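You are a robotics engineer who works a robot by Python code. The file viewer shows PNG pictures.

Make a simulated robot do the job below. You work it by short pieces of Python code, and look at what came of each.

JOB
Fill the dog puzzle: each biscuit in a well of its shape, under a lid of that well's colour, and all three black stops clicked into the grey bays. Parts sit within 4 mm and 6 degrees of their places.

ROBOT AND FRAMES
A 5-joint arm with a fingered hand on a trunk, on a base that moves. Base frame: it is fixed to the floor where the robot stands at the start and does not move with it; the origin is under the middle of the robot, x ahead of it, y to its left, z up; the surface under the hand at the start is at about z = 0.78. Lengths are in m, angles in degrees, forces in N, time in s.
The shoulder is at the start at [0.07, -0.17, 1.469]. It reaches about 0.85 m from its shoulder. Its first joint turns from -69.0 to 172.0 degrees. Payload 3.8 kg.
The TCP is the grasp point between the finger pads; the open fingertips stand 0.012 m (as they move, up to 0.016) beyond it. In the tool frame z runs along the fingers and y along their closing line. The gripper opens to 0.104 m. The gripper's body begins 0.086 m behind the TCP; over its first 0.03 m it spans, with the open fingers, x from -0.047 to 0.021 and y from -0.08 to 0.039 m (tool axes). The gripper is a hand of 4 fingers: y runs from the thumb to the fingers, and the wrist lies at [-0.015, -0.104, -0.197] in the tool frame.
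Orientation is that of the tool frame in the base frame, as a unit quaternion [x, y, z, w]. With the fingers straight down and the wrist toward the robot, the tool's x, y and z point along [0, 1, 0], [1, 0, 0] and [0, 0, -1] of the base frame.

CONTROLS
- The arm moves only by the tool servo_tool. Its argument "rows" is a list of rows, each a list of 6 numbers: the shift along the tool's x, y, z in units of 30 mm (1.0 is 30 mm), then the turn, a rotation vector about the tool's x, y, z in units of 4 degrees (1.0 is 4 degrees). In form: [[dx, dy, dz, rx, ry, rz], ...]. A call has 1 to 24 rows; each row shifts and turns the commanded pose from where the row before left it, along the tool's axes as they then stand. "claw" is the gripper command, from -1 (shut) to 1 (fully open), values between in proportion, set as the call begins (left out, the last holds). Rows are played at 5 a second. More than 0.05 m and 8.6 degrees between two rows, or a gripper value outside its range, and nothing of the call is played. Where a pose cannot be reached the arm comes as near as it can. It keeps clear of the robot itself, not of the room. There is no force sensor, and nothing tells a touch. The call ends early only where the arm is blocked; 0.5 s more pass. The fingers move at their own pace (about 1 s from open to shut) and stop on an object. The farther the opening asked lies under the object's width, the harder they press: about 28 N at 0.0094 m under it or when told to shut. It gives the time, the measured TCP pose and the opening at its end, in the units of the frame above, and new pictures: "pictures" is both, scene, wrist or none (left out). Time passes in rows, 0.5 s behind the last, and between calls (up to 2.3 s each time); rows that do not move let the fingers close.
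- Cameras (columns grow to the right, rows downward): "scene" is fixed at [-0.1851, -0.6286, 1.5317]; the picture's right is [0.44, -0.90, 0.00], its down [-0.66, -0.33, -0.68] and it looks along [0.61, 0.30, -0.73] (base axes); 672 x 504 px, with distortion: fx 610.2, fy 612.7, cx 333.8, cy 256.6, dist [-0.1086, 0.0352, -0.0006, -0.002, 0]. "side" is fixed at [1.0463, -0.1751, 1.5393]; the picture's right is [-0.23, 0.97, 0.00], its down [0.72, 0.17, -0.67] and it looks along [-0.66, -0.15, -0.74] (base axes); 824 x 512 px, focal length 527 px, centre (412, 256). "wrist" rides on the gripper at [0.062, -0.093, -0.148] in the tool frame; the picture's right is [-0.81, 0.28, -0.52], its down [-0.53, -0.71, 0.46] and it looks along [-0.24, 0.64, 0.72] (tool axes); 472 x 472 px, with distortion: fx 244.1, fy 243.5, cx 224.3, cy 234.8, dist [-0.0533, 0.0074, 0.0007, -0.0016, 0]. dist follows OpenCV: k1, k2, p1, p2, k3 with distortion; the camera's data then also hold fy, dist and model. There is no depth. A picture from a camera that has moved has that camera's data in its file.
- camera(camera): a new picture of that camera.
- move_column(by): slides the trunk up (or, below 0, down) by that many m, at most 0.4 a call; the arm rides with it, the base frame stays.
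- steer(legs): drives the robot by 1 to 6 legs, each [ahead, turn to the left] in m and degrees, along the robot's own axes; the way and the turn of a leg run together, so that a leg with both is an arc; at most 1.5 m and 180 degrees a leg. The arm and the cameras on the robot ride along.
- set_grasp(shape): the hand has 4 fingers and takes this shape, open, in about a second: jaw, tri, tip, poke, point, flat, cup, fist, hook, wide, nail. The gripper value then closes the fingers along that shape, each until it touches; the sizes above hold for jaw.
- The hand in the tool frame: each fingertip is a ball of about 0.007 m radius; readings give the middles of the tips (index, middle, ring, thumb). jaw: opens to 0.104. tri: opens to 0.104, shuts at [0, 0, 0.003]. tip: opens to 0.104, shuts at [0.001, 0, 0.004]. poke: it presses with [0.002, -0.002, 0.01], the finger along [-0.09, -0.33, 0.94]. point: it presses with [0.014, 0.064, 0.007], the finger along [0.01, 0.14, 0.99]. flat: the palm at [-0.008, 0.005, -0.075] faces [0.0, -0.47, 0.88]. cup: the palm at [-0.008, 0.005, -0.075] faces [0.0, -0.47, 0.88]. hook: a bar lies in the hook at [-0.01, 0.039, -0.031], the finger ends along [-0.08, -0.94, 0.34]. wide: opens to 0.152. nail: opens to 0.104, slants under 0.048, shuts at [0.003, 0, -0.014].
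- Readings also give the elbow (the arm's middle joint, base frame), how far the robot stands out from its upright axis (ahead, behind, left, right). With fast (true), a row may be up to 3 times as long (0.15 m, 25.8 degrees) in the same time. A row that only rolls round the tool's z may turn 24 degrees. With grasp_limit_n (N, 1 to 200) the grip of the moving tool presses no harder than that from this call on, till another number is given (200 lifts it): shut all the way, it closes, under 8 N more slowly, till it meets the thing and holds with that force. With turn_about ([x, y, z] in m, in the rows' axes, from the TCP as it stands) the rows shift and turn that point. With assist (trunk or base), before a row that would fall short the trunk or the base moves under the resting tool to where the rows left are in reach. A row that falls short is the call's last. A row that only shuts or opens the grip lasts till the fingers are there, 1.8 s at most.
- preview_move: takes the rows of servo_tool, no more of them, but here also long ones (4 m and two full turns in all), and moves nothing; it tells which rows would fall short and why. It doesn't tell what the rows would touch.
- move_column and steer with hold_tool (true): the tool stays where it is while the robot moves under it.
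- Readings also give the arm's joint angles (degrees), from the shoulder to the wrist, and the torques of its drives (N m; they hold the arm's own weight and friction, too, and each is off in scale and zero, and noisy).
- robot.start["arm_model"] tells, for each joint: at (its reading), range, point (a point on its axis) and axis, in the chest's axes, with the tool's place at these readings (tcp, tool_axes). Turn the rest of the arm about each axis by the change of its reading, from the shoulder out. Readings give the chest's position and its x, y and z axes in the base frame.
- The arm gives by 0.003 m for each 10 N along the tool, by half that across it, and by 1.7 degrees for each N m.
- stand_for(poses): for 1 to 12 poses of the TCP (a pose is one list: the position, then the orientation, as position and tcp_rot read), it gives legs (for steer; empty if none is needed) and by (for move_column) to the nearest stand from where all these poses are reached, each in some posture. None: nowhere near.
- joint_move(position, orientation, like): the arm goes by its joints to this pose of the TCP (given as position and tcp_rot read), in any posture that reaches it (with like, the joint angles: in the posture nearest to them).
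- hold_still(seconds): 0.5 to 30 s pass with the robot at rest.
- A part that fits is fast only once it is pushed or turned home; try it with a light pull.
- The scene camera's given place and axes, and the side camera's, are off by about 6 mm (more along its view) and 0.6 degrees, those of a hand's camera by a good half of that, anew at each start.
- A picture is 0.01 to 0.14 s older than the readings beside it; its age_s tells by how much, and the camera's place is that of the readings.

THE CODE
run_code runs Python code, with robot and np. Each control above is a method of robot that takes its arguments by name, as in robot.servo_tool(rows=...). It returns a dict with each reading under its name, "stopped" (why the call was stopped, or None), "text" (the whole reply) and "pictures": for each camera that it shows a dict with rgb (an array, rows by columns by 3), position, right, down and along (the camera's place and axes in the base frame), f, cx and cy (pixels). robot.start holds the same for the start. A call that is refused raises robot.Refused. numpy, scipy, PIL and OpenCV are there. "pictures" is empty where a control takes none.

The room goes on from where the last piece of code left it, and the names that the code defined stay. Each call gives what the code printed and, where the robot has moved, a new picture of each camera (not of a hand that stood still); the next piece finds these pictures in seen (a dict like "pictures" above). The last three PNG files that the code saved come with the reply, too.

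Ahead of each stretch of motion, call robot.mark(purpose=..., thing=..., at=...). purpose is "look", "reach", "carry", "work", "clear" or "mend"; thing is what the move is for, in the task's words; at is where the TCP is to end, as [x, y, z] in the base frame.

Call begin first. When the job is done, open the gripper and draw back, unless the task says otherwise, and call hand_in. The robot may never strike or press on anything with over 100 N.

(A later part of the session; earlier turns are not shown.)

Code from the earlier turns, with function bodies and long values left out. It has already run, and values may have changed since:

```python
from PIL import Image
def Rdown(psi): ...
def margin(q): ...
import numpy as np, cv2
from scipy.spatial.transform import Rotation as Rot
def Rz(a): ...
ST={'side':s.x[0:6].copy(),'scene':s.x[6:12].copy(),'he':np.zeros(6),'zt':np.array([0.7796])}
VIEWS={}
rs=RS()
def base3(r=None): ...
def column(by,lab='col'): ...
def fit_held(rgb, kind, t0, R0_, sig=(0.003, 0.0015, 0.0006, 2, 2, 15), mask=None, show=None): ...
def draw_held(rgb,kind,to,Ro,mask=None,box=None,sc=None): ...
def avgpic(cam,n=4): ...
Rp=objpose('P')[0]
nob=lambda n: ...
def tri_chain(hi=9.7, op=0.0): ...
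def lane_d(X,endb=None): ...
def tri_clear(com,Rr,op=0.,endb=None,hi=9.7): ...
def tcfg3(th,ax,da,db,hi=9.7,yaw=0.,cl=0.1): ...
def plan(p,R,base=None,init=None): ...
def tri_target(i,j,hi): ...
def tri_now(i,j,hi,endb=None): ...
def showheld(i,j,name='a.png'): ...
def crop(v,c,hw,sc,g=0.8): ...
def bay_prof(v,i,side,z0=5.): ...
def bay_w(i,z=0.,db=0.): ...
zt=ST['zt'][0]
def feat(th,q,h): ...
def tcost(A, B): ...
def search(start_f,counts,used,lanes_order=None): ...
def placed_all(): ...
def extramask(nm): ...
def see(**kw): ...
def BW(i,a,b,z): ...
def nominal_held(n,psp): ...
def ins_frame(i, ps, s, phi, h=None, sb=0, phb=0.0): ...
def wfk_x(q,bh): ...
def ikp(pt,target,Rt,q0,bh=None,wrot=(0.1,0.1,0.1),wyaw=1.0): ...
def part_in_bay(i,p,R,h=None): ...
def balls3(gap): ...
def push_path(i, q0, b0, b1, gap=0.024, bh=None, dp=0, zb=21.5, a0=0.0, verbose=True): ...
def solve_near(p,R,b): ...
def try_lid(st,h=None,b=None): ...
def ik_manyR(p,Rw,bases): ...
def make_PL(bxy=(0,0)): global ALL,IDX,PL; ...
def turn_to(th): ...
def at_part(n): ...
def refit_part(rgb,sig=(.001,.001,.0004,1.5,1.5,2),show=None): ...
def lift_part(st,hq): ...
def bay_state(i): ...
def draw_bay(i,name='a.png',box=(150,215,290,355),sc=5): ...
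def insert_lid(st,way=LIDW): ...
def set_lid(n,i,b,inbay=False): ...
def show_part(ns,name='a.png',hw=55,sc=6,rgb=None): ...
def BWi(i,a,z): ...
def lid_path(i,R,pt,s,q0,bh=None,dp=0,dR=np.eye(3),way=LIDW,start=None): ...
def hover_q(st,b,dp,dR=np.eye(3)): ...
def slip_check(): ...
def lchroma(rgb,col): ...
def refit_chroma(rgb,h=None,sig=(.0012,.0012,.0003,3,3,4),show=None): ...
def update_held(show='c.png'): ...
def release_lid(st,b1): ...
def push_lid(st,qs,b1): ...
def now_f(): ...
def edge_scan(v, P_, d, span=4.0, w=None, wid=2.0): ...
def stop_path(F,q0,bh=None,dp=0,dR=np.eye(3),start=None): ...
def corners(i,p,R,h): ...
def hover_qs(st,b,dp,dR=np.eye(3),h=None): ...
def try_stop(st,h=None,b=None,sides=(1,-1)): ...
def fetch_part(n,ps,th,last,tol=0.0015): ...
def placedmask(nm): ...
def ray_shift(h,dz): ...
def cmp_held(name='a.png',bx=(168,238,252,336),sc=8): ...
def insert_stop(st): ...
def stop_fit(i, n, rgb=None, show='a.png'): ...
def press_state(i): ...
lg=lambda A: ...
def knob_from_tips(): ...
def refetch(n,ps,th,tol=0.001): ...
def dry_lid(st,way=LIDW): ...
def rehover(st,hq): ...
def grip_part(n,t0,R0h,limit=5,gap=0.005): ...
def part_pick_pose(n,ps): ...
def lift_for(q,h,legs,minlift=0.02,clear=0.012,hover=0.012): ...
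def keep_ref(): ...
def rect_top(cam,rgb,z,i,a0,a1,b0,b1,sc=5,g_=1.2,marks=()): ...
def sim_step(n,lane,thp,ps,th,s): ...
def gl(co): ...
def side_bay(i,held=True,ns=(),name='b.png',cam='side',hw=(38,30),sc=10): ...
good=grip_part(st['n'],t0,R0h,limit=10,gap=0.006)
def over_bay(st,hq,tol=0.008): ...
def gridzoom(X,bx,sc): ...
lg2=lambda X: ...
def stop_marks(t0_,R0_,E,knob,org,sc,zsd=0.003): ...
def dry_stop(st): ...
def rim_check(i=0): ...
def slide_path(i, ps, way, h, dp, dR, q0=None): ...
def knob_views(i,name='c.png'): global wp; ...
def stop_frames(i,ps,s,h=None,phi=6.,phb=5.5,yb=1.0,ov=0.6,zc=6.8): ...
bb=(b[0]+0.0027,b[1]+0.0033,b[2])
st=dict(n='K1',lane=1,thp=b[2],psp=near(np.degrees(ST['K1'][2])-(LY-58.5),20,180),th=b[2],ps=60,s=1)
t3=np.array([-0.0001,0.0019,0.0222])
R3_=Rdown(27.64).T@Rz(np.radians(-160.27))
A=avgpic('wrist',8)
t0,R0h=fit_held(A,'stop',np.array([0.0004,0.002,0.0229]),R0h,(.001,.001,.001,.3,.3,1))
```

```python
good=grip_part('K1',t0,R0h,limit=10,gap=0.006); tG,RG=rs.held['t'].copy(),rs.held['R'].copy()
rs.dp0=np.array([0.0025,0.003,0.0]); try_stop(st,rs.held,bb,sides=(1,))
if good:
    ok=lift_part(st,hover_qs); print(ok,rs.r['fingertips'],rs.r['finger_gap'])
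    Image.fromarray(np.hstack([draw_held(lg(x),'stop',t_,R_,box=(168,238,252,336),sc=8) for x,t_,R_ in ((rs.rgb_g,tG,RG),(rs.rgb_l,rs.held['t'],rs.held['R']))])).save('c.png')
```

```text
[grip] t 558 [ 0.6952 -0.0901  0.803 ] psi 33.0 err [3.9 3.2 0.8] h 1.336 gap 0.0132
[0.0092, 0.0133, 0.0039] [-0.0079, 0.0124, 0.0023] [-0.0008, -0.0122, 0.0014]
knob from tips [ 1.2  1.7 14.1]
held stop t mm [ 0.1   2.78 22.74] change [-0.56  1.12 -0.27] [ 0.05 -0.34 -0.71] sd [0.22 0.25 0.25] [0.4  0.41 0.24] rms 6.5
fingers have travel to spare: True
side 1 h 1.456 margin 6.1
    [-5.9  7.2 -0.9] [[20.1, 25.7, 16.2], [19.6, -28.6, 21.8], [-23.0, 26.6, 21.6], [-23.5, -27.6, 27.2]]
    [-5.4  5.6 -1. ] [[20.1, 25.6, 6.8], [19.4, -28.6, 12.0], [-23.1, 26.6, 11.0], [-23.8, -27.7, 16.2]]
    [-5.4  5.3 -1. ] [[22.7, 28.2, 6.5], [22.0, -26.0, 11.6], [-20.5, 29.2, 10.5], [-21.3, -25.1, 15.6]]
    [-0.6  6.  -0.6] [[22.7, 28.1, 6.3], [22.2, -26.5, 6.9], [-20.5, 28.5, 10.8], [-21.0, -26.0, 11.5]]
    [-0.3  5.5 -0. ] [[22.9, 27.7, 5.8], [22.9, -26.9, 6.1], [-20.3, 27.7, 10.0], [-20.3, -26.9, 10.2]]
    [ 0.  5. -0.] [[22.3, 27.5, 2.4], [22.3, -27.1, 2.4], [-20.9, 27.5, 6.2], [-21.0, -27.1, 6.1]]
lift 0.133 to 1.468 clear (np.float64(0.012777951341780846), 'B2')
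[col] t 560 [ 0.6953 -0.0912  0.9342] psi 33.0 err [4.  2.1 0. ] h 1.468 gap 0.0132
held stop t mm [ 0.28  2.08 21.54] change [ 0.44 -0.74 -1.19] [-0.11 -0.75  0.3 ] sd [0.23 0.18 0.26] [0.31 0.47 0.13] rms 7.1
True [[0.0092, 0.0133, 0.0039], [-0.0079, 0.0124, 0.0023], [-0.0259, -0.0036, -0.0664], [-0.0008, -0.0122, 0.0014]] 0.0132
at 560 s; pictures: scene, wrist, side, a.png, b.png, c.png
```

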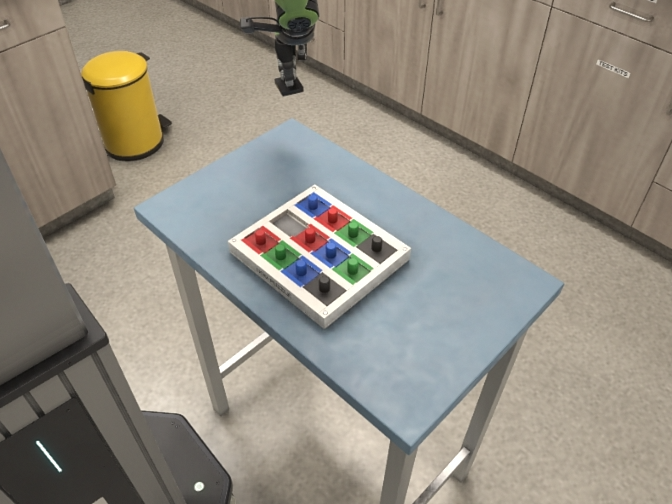

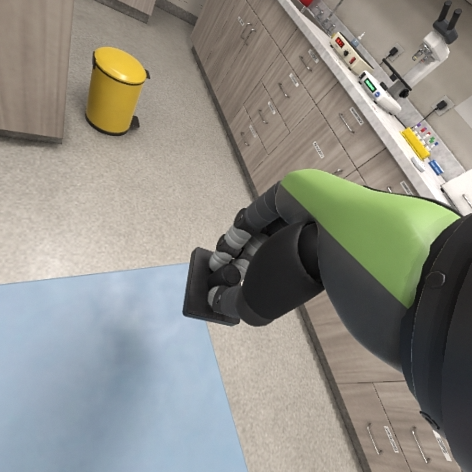

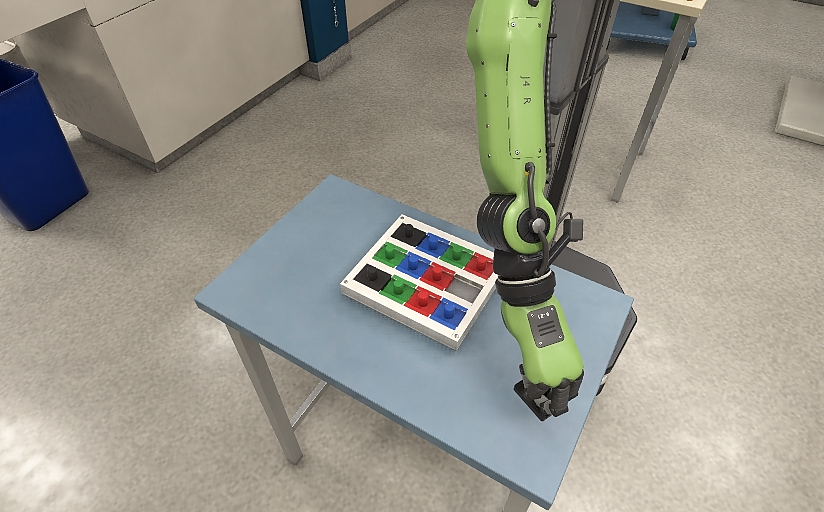

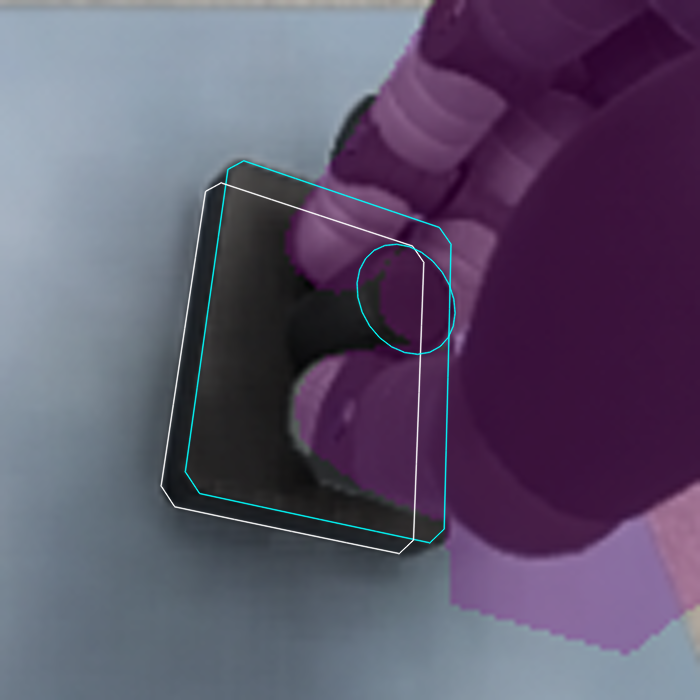

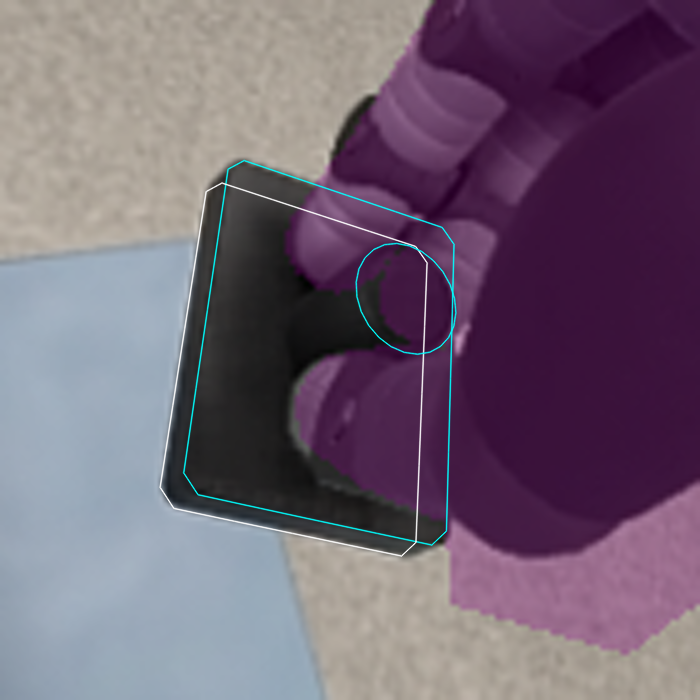

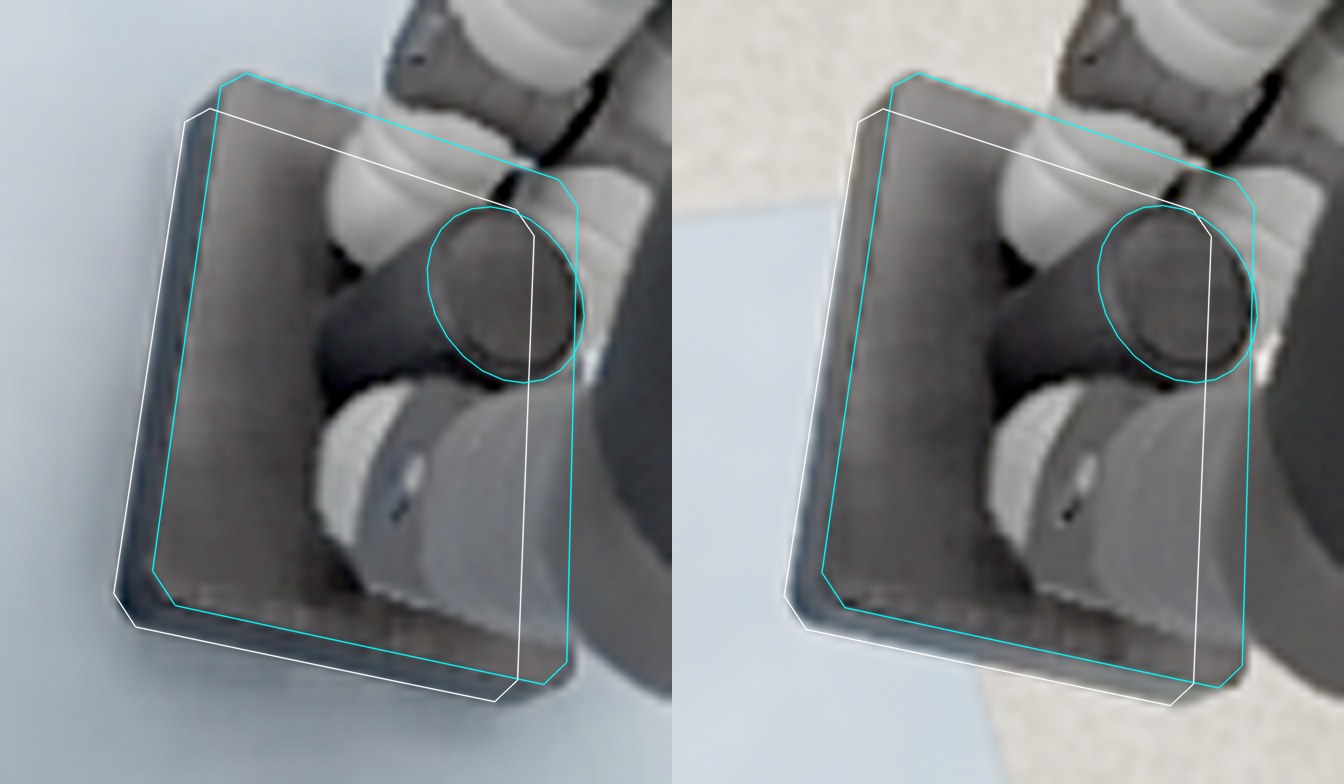

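```python
import inspect
h=rs.held
print(h['t'])
ray_shift(h,0.0225-h['t'][2]); print(h['t'])
h['t']=(h['t']+tG)/2
h['R']=Rot.from_matrix([h['R'],RG]).mean().as_matrix() if np.linalg.det(h['R'])>0 else h['R']
print(h['t'],h['R'],np.linalg.det(h['R']))
cmp_held('c.png')
q,hh=hover_qs(st,base3(),rs.dp0); print(np.round(q,3),hh,margin(q), turn_to(st['th']))
```

```text
[0.0003 0.0021 0.0215]
[-0.0001  0.0026  0.0225]
[0.     0.0027 0.0226] [[-0.2534 -0.9672  0.0178]
 [-0.9674  0.2533 -0.0066]
 [ 0.0019 -0.0189 -0.9998]] 1.0000000000000002
[-60.271  45.109  59.925  29.934  58.394] 1.453818158502354 5.729342458309453 []
at 560 s; pictures: c.png
```

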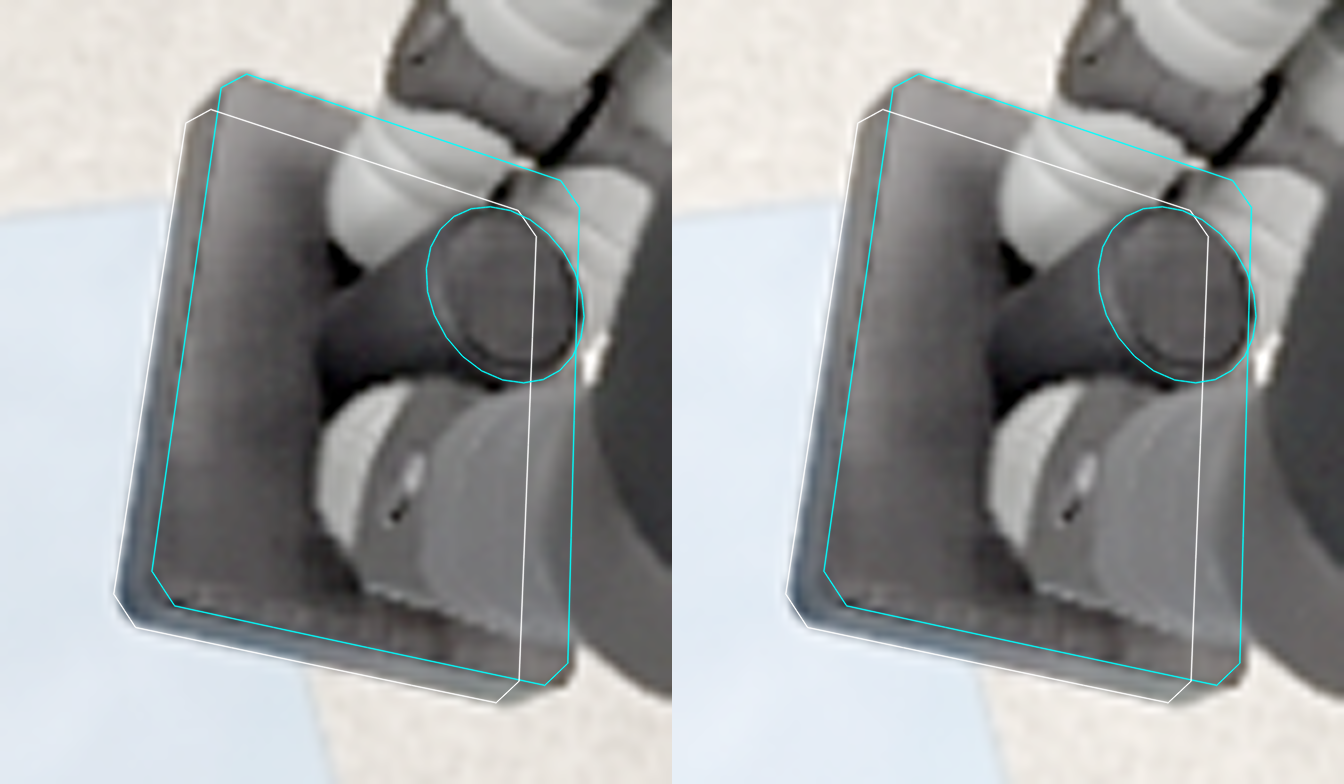

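```python
robot.mark(purpose='carry',thing='black stop',at=[float(x) for x in BW(1,0,0,22)])
over_bay(st,hover_qs)
cmp_held('c.png')
```

```text
[swing] t 563 [ 0.461  -0.2212  0.8577] psi 56.6 err [4.3 2.7 0.1] h 1.468 gap 0.0132
  w235 P0:7 P1:8 P2:6 | true [ 0.4602 -0.2224  0.8577] psi 56.56 -cmd [3.5 1.6 0.1] [ 0.05 -0.03 -0.35]
off [ 1.  -1.4  0.1] trunk off nominal 0.5
[col] t 564 [ 0.4594 -0.2219  0.8452] psi 56.6 err [2.7 2.  1.6] h 1.454 gap 0.0131
  w236 P0:7 P1:7 P2:6 | true [ 0.4601 -0.2217  0.8444] psi 56.56 -cmd [3.4 2.2 0.8] [-0.    0.04 -0.35]
part in bay (across, along, up) [-0.6  -1.48 22.46] rot [-5.9   7.28 -1.3 ]
at 564 s; pictures: scene, wrist, side, a.png, c.png
```

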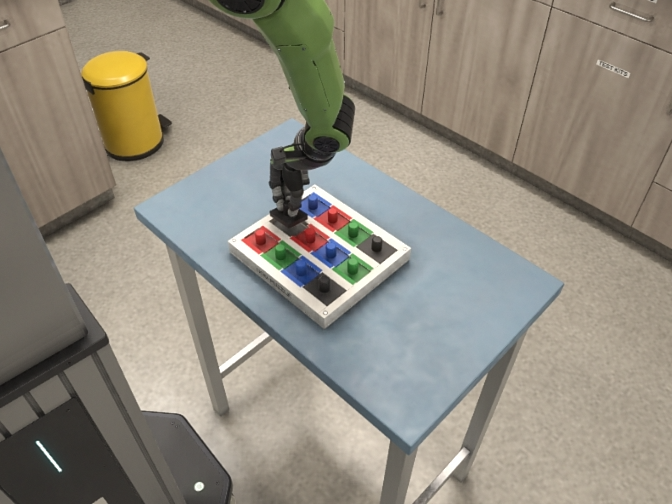

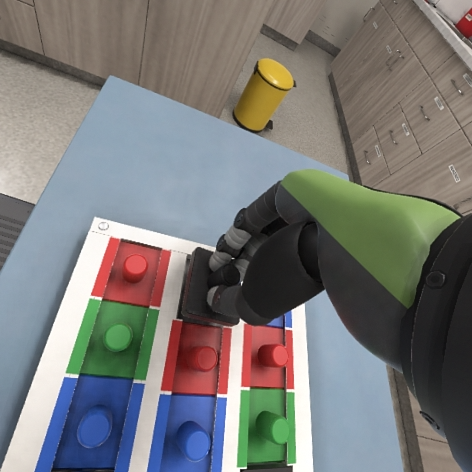

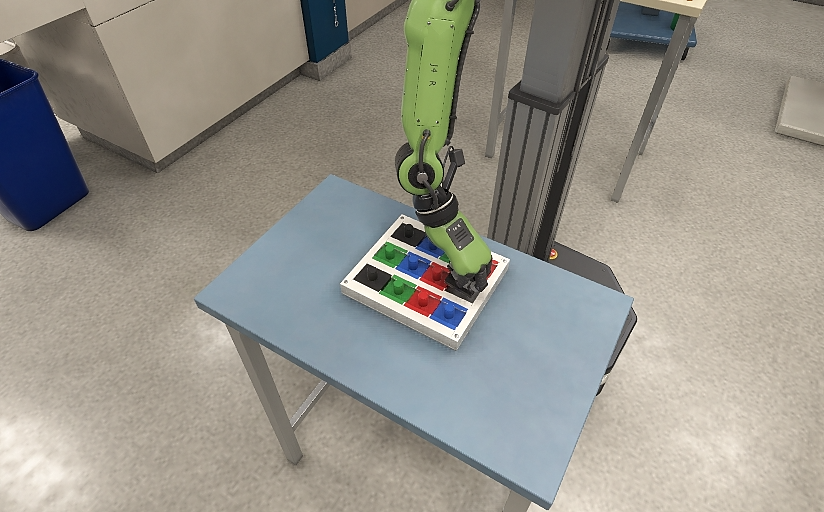

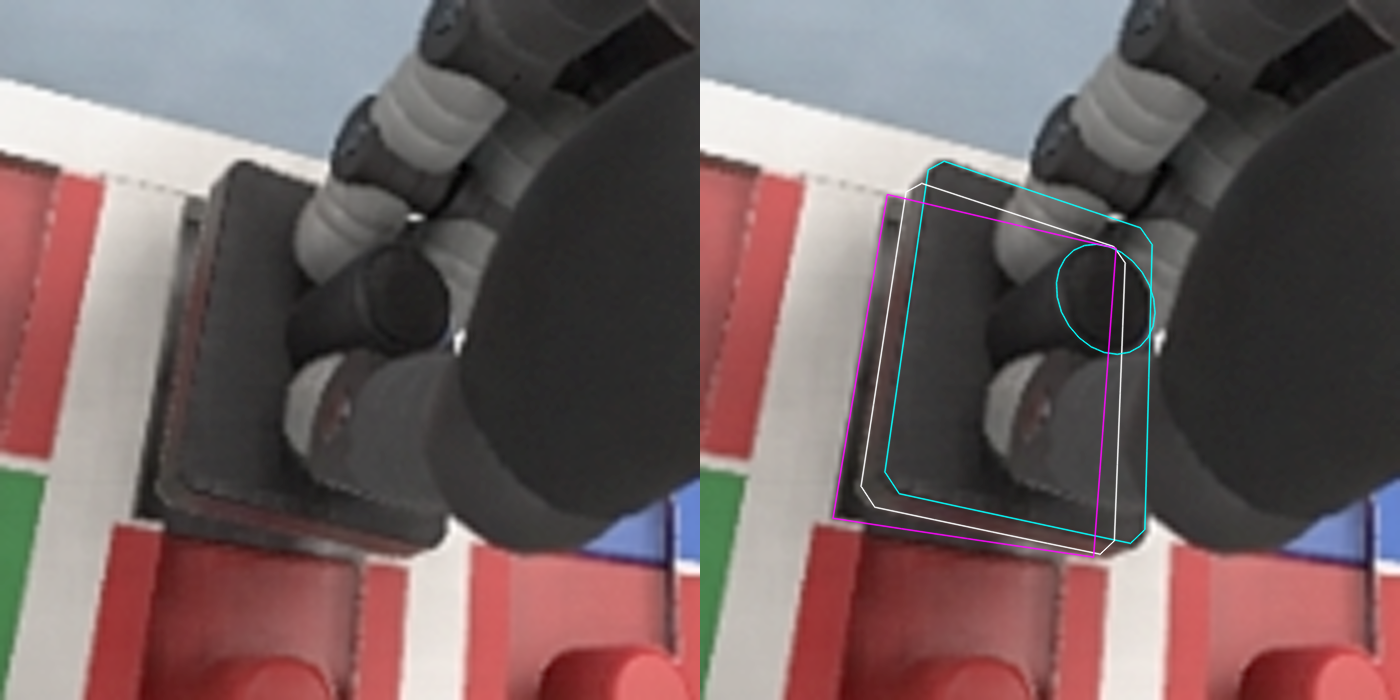

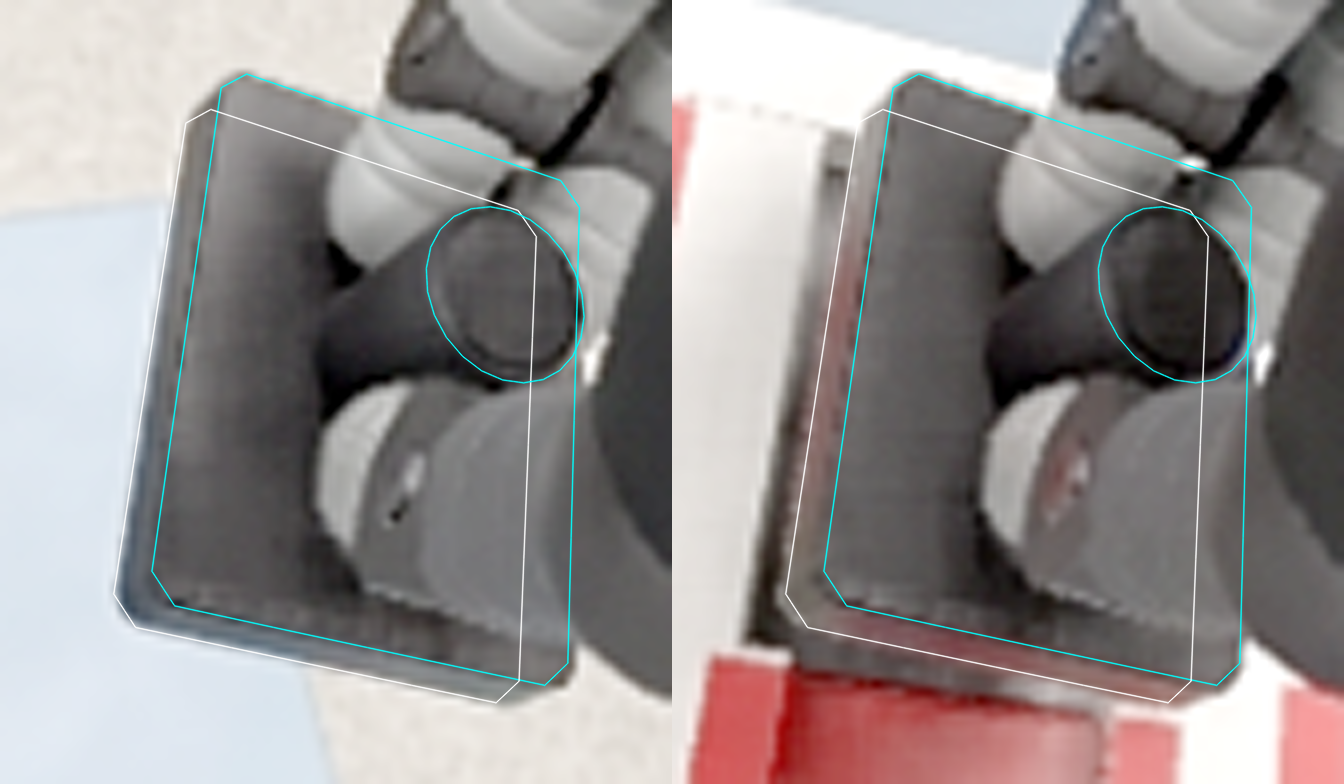

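```python
dry_stop(st)
print(rs.r['fingertips'], rs.r['finger_gap'])
side_bay(1)
```

```text
0 [-5.9  7.3 -1.3] [[21.4, 25.0, 16.9], [20.5, -29.2, 22.6], [-21.7, 26.3, 22.3], [-22.6, -28.0, 28.0]]
1 [-5.8  6.8 -1.2] [[21.2, 25.0, 14.4], [20.4, -29.2, 19.9], [-21.9, 26.2, 19.4], [-22.7, -28.0, 25.0]]
2 [-5.6  6.3 -1.2] [[20.9, 25.2, 11.8], [20.1, -29.1, 17.3], [-22.3, 26.3, 16.6], [-23.1, -27.9, 22.0]]
3 [-5.5  5.9 -1.1] [[20.6, 25.4, 9.3], [19.8, -28.9, 14.6], [-22.6, 26.4, 13.7], [-23.4, -27.9, 19.0]]
4 [-5.4  5.4 -1. ] [[20.2, 25.5, 6.8], [19.5, -28.8, 12.0], [-23.0, 26.5, 10.8], [-23.7, -27.8, 16.0]]
7 [-5.3  5.1 -1. ] [[22.8, 28.1, 6.5], [22.1, -26.2, 11.6], [-20.4, 29.1, 10.3], [-21.1, -25.2, 15.4]]
10 [-0.6  5.8 -0.6] [[22.9, 27.9, 6.3], [22.3, -26.6, 6.9], [-20.3, 28.4, 10.7], [-20.9, -26.1, 11.3]]
12 [-0.3  5.3 -0. ] [[23.1, 27.5, 5.8], [23.1, -27.0, 6.0], [-20.2, 27.5, 9.8], [-20.1, -27.0, 10.1]]
15 [ 0.   4.8 -0. ] [[22.5, 27.3, 2.4], [22.5, -27.2, 2.4], [-20.8, 27.3, 6.0], [-20.8, -27.2, 6.0]]
margin 5.7
best trunk 1.453 now 1.454
[[0.0092, 0.0133, 0.0039], [-0.0079, 0.0122, 0.0032], [-0.0259, -0.0036, -0.0664], [-0.0005, -0.0131, 0.003]] 0.0131
at 564 s; pictures: b.png
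```

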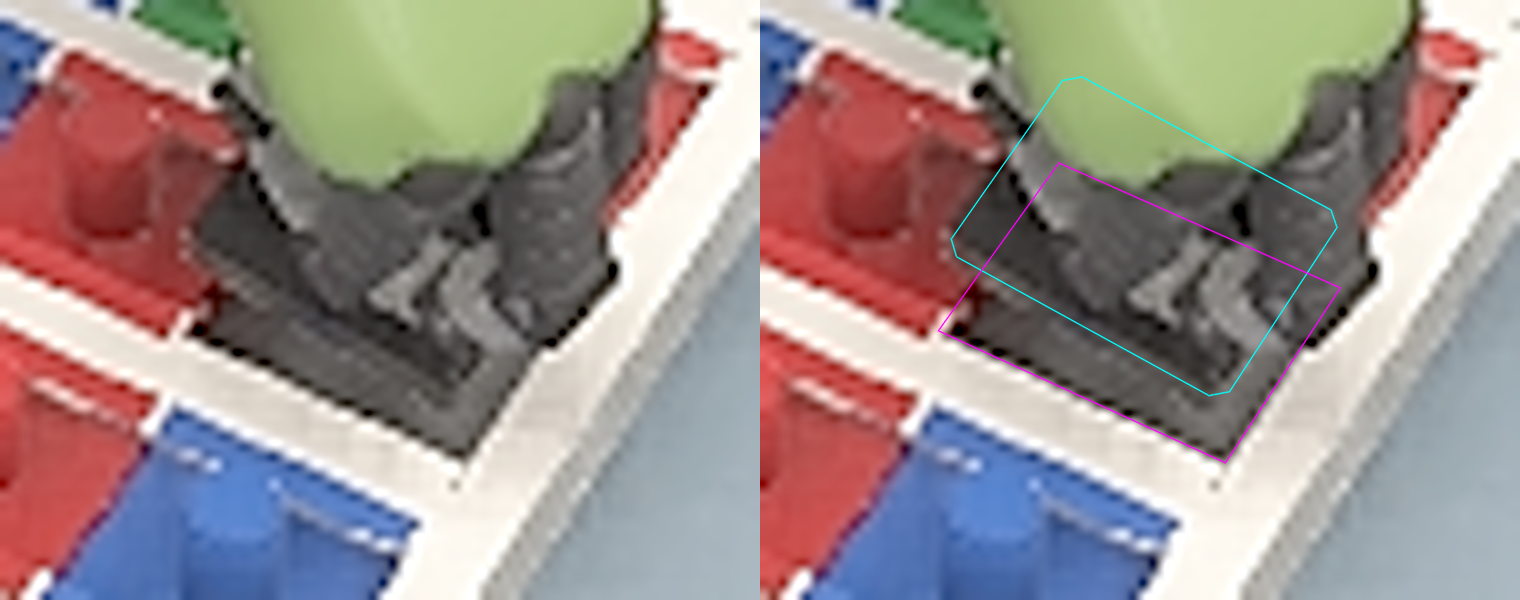

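```python
h=rs.held; h['t']=h['t']+np.array([0.81,-0.28,0.52])*0.0003
rs.dp_free=rs.dp.copy(); rs.dR_free=rs.dR.copy()
insert_stop(st)
print('arm gave',np.round(Rp.T@(rs.dp-rs.dp_free)*1000,1))
side_bay(1,name='c.png')
```

```text
[-5.4  5.4 -1. ] [[20.2, 25.5, 6.8], [19.5, -28.8, 12.0], [-23.0, 26.5, 10.8], [-23.7, -27.8, 16.0]]
[-5.3  5.1 -1. ] [[22.8, 28.1, 6.5], [22.1, -26.2, 11.6], [-20.4, 29.1, 10.3], [-21.1, -25.2, 15.4]]
[-0.6  5.8 -0.6] [[22.9, 27.9, 6.3], [22.3, -26.6, 6.9], [-20.3, 28.4, 10.7], [-20.9, -26.1, 11.3]]
[ 0.   4.8 -0. ] [[22.5, 27.3, 2.4], [22.5, -27.2, 2.4], [-20.8, 27.3, 6.0], [-20.8, -27.2, 6.0]]
margin 5.7
[insert] t 567 [ 0.4609 -0.2219  0.8259] psi 57.6 err [3.7 3.  0.5] h 1.454 gap 0.0113
  w237 P0:7 P1:7 P2:6 | true [ 0.4607 -0.2224  0.8268] psi 57.59 -cmd [3.5 2.4 1.4] [ 0.25 -0.03 -0.3 ]
part in bay (across, along, up) [0.83 0.46 4.79] rot [0.29 4.78 0.06]
[[22.4, 27.8, 3.1], [22.5, -26.8, 2.8], [-20.8, 27.7, 6.7], [-20.8, -26.8, 6.5]]
[[0.0086, 0.012, 0.0038], [-0.0094, 0.0123, 0.0039], [-0.0259, -0.0036, -0.0664], [-0.0005, -0.0131, 0.003]] [-9.61, 5.58, 0.75, -1.09, 0.08, 0.41, -0.04]
arm gave [0.  0.3 0.6]
at 567 s; pictures: scene, wrist, side, a.png, b.png, c.png
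```

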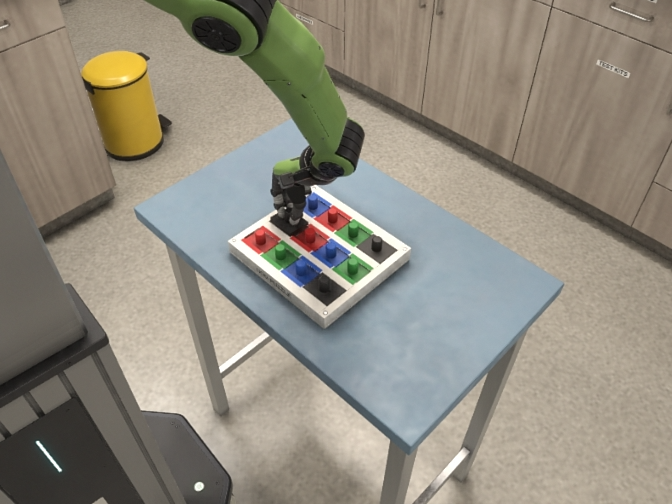

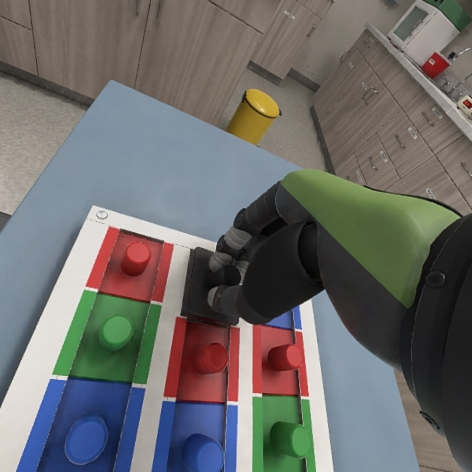

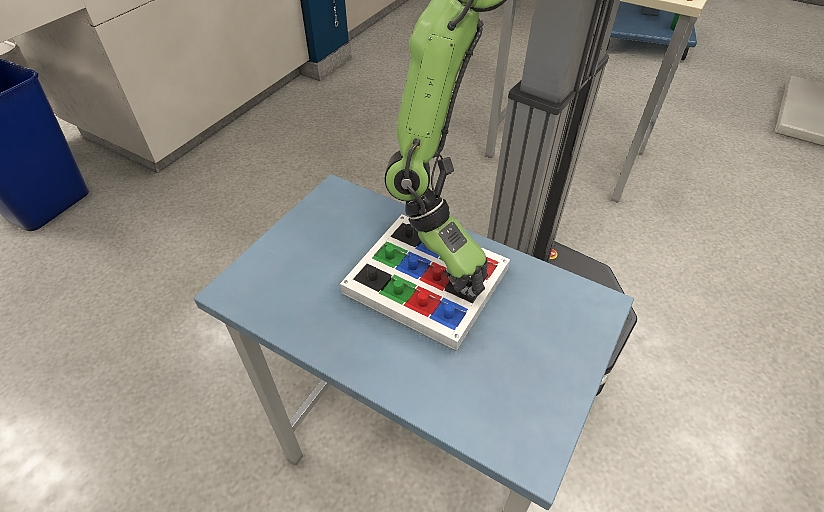

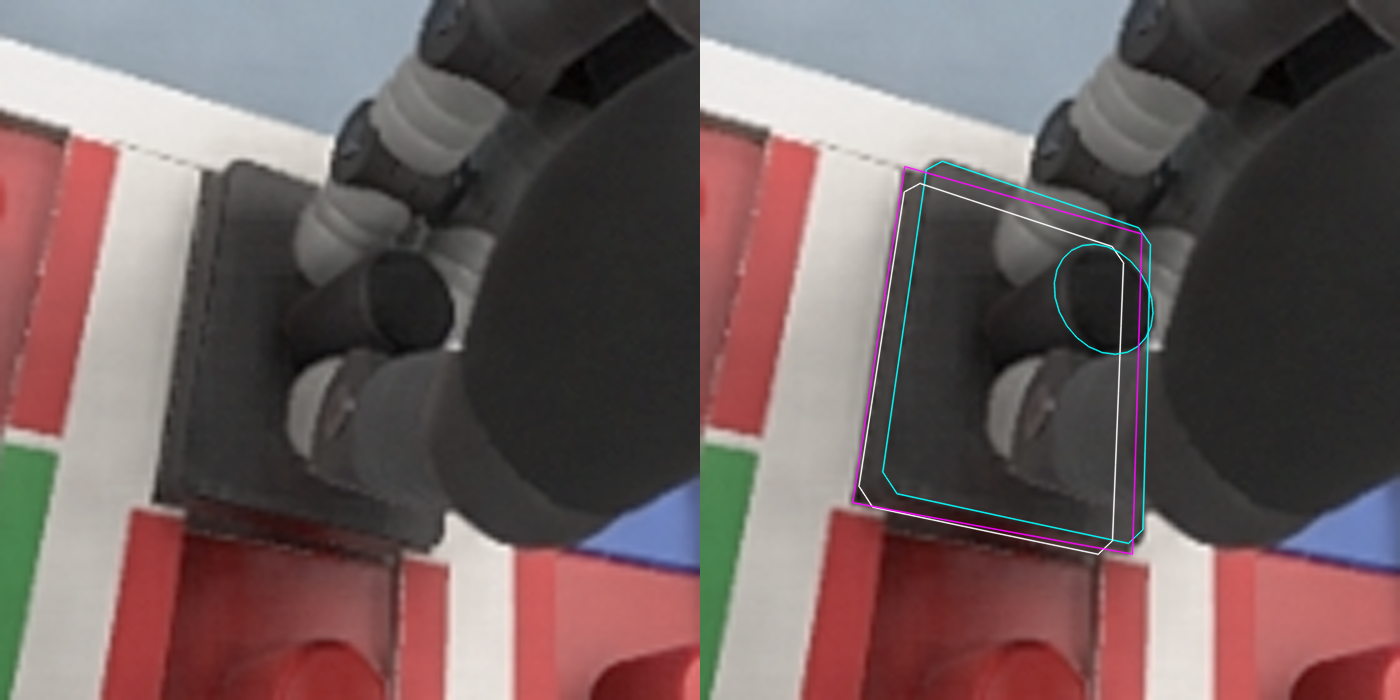

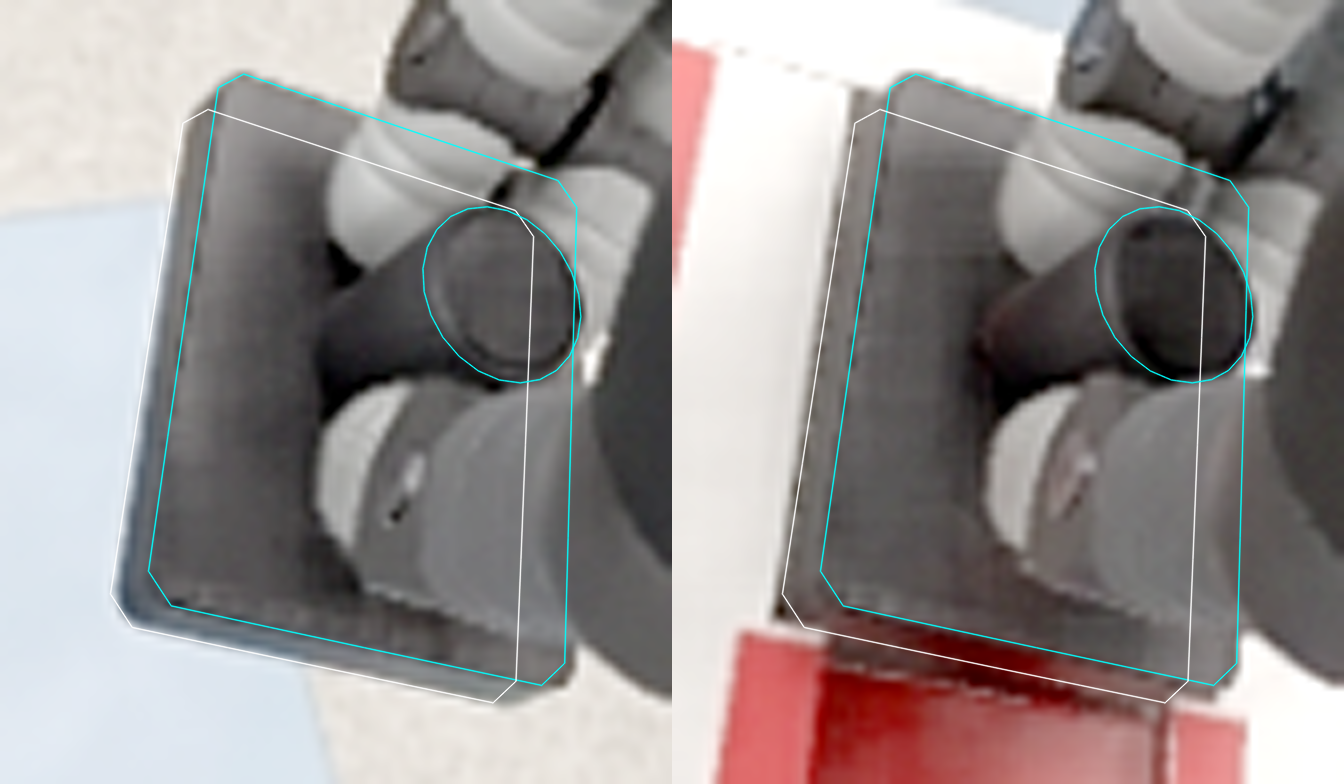

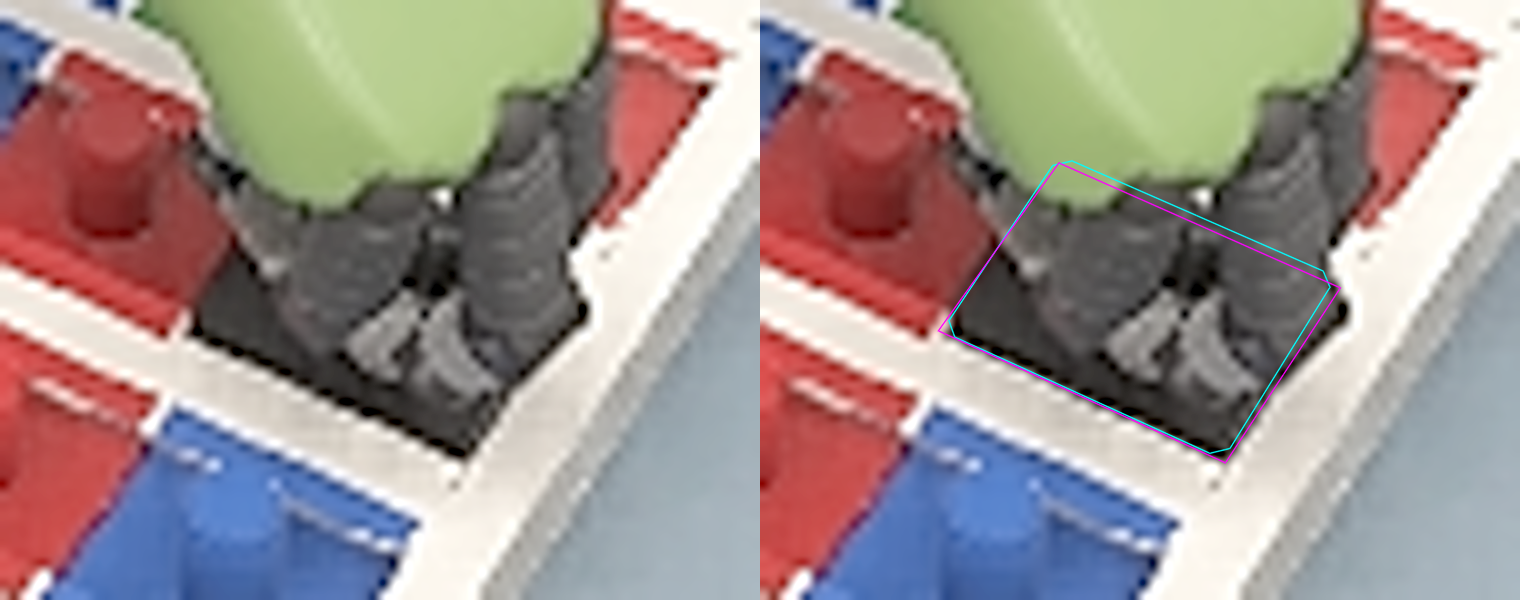

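```python
rs.dpf=rs.dp_free.copy()
robot.mark(purpose='work',thing='black stop',at=[float(x) for x in BW(1,0,0,21.5)])
column(-0.0145)
press_state(1); stop_fit(1,'K1'); side_bay(1,held=False,ns=('K1',),name='c.png')
```

```text
[col] t 568 [ 0.4596 -0.2212  0.8194] psi 58.0 err [2.4 3.7 8. ] h 1.440 gap 0.0127
  w238 P0:7 P1:6 P2:6 | true [ 0.4601 -0.2213  0.8195] psi 57.91 -cmd [2.9 3.5 8.1] [ 0.54 -0.19  0.03]
tcp over floor 20.16 arm gave (a,b,z) [-0.9  1.2  7.3] -> about 24 N [-5.6, 2.0, 0.71, -1.9, 0.09, -3.0, -0.67] [[9.4, 12.6, 2.8], [-9.1, 11.4, 1.6], [-0.5, -13.1, 3.0]]
part in bay (across, along, up) [-0.08  1.42 -2.52] rot [0.6  4.71 0.4 ]
at 569 s; pictures: scene, wrist, side, a.png, c.png
```

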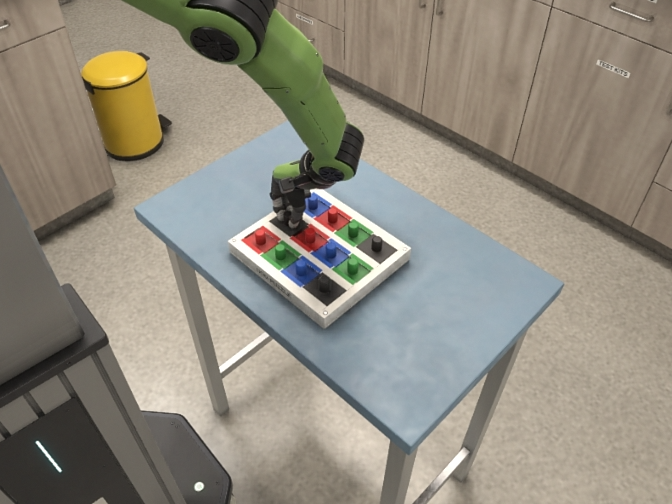

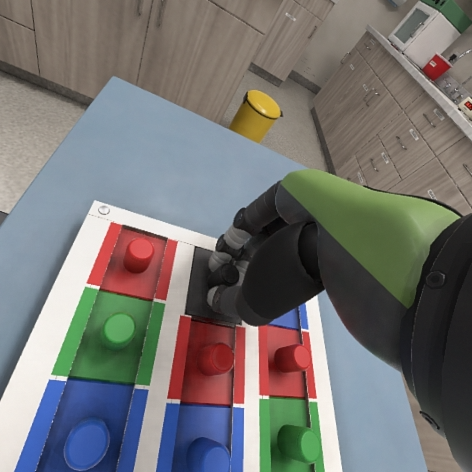

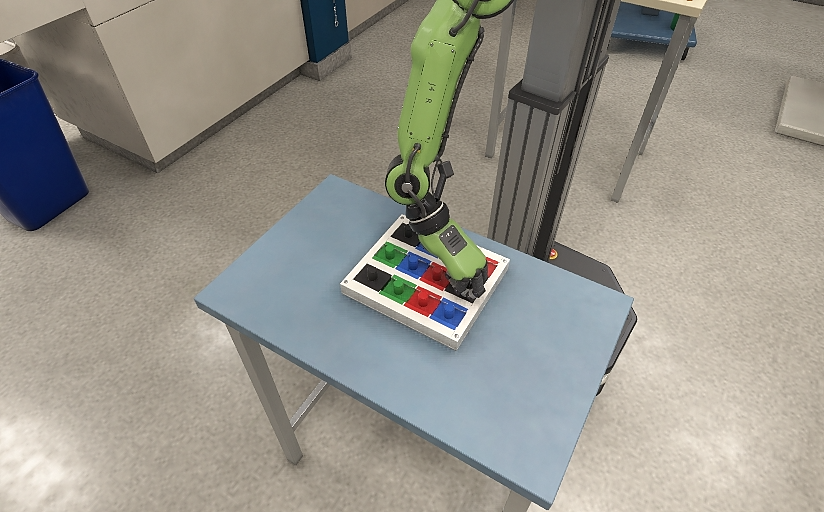

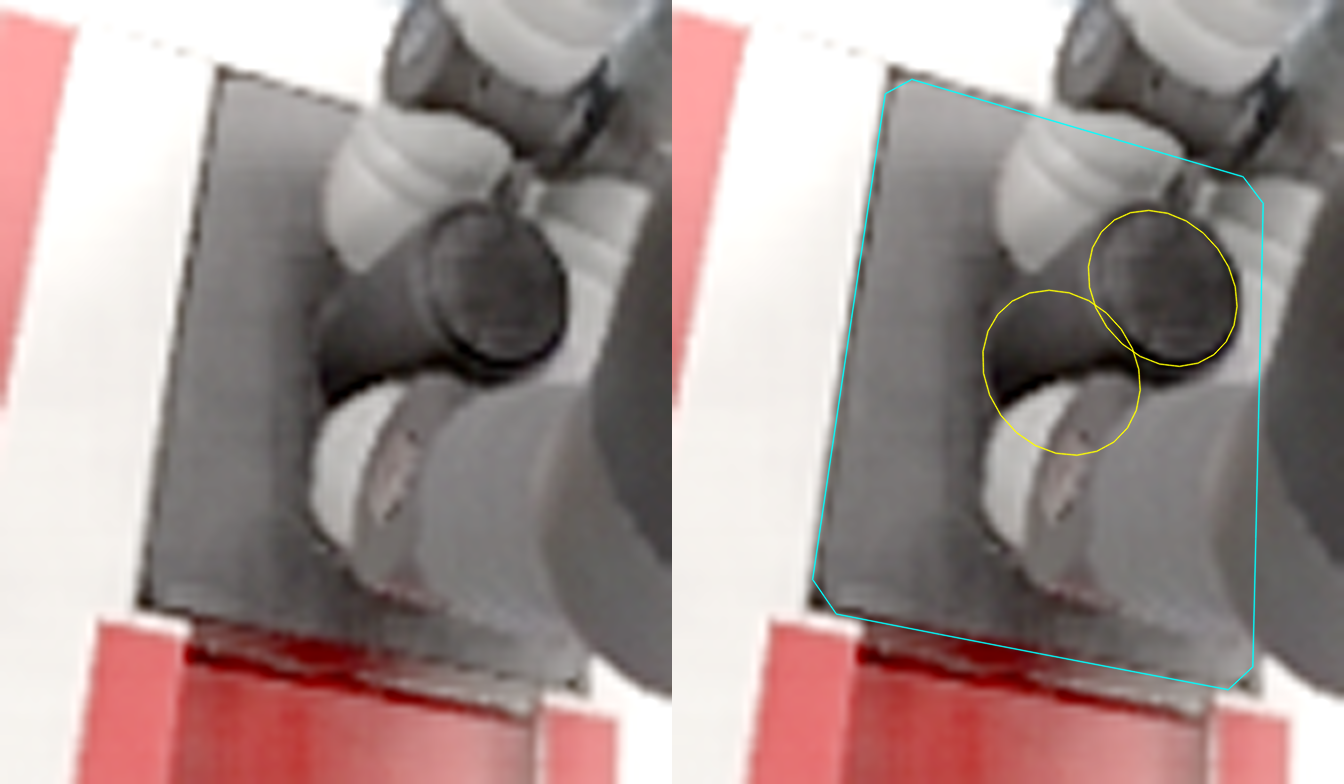

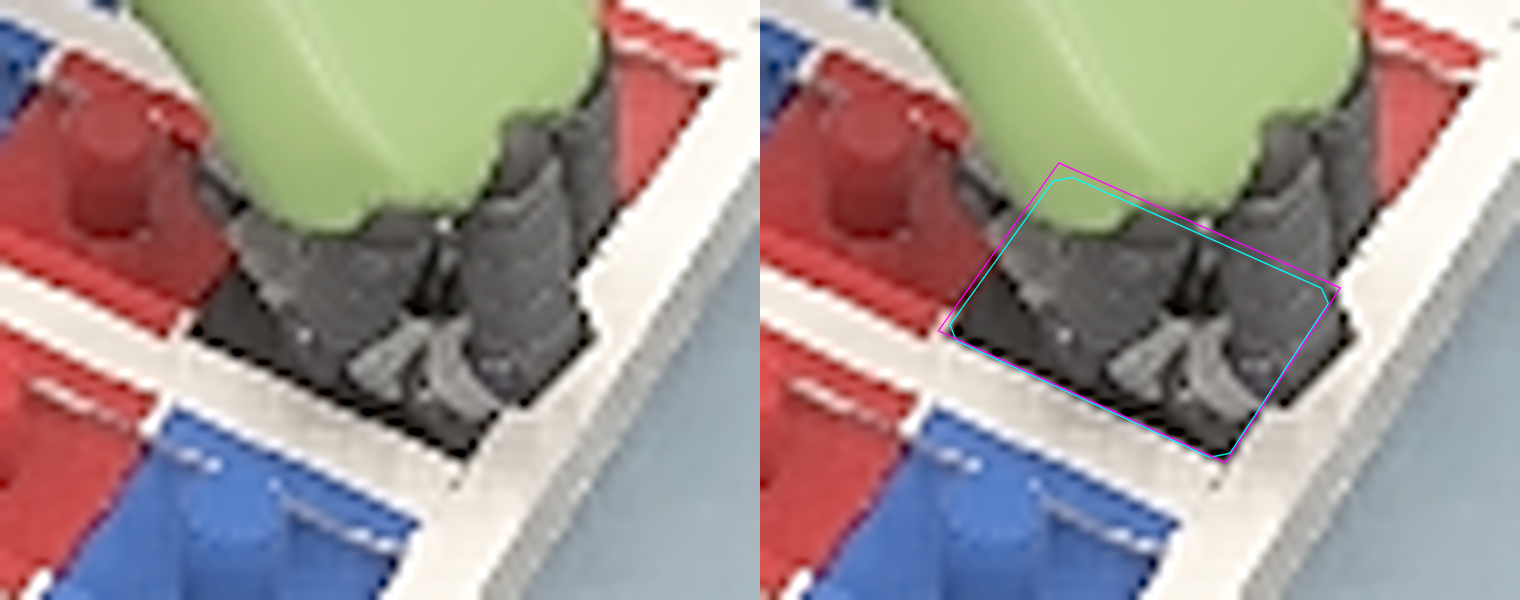

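```python
rs.kv=[]; knob_views(1)
column(-0.0025)
press_state(1); stop_fit(1,'K1'); knob_views(1)
```

```text
STOPPED col the arm was blocked; the commanded pose is now the measured one
[col] t 570 [ 0.4615 -0.2217  0.8201] psi 58.4 err [ 4.3  3.2 10.7] h 1.438 gap 0.012
Traceback (most recent call last):
  File "code349", line 2, in <module>
    column(-0.0025)
    ~~~~~~^^^^^^^^^
  File "code16", line 48, in column
    if r.get('stopped'): raise RuntimeError(r['text'])
                         ^^^^^^^^^^^^^^^^^^^^^^^^^^^^^
RuntimeError: t: 569.8
position: [0.4615, -0.2217, 0.8201]
tcp_rot: [0.272, 0.961, 0.011, -0.058]
finger_gap: 0.012
shape: tri
fingertips: [[0.0099, 0.0126, 0.0041], [-0.0084, 0.0088, 0.0009], [-0.0259, -0.0036, -0.0664], [0.0013, -0.0137, 0.0031]]
joint angles: [-53.2, 41.1, 0.0, 46.8, 0.0, 43.2, 52.7]
joint torques: [-7.12, 6.63, 0.64, -3.14, 0.06, -1.78, -0.53]
elbow: [0.3198, -0.2553, 1.2605]
trunk travel left (down, up): [-0.89, 0.05]
robot x, y, heading: [-0.0002, -0.0039, 67.4]
stands out: [0.272, 0.272, 0.309, 0.587]
chest position: [-0.0044, 0.0004, 1.4371]
chest axes: [[0.3804, 0.9248, 0.0004], [-0.9248, 0.3804, -0.003], [-0.0029, 0.0007, 1.0]]
stopped: the arm was blocked; the commanded pose is now the measured one
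at 570 s; pictures: scene, wrist, side, c.png
```

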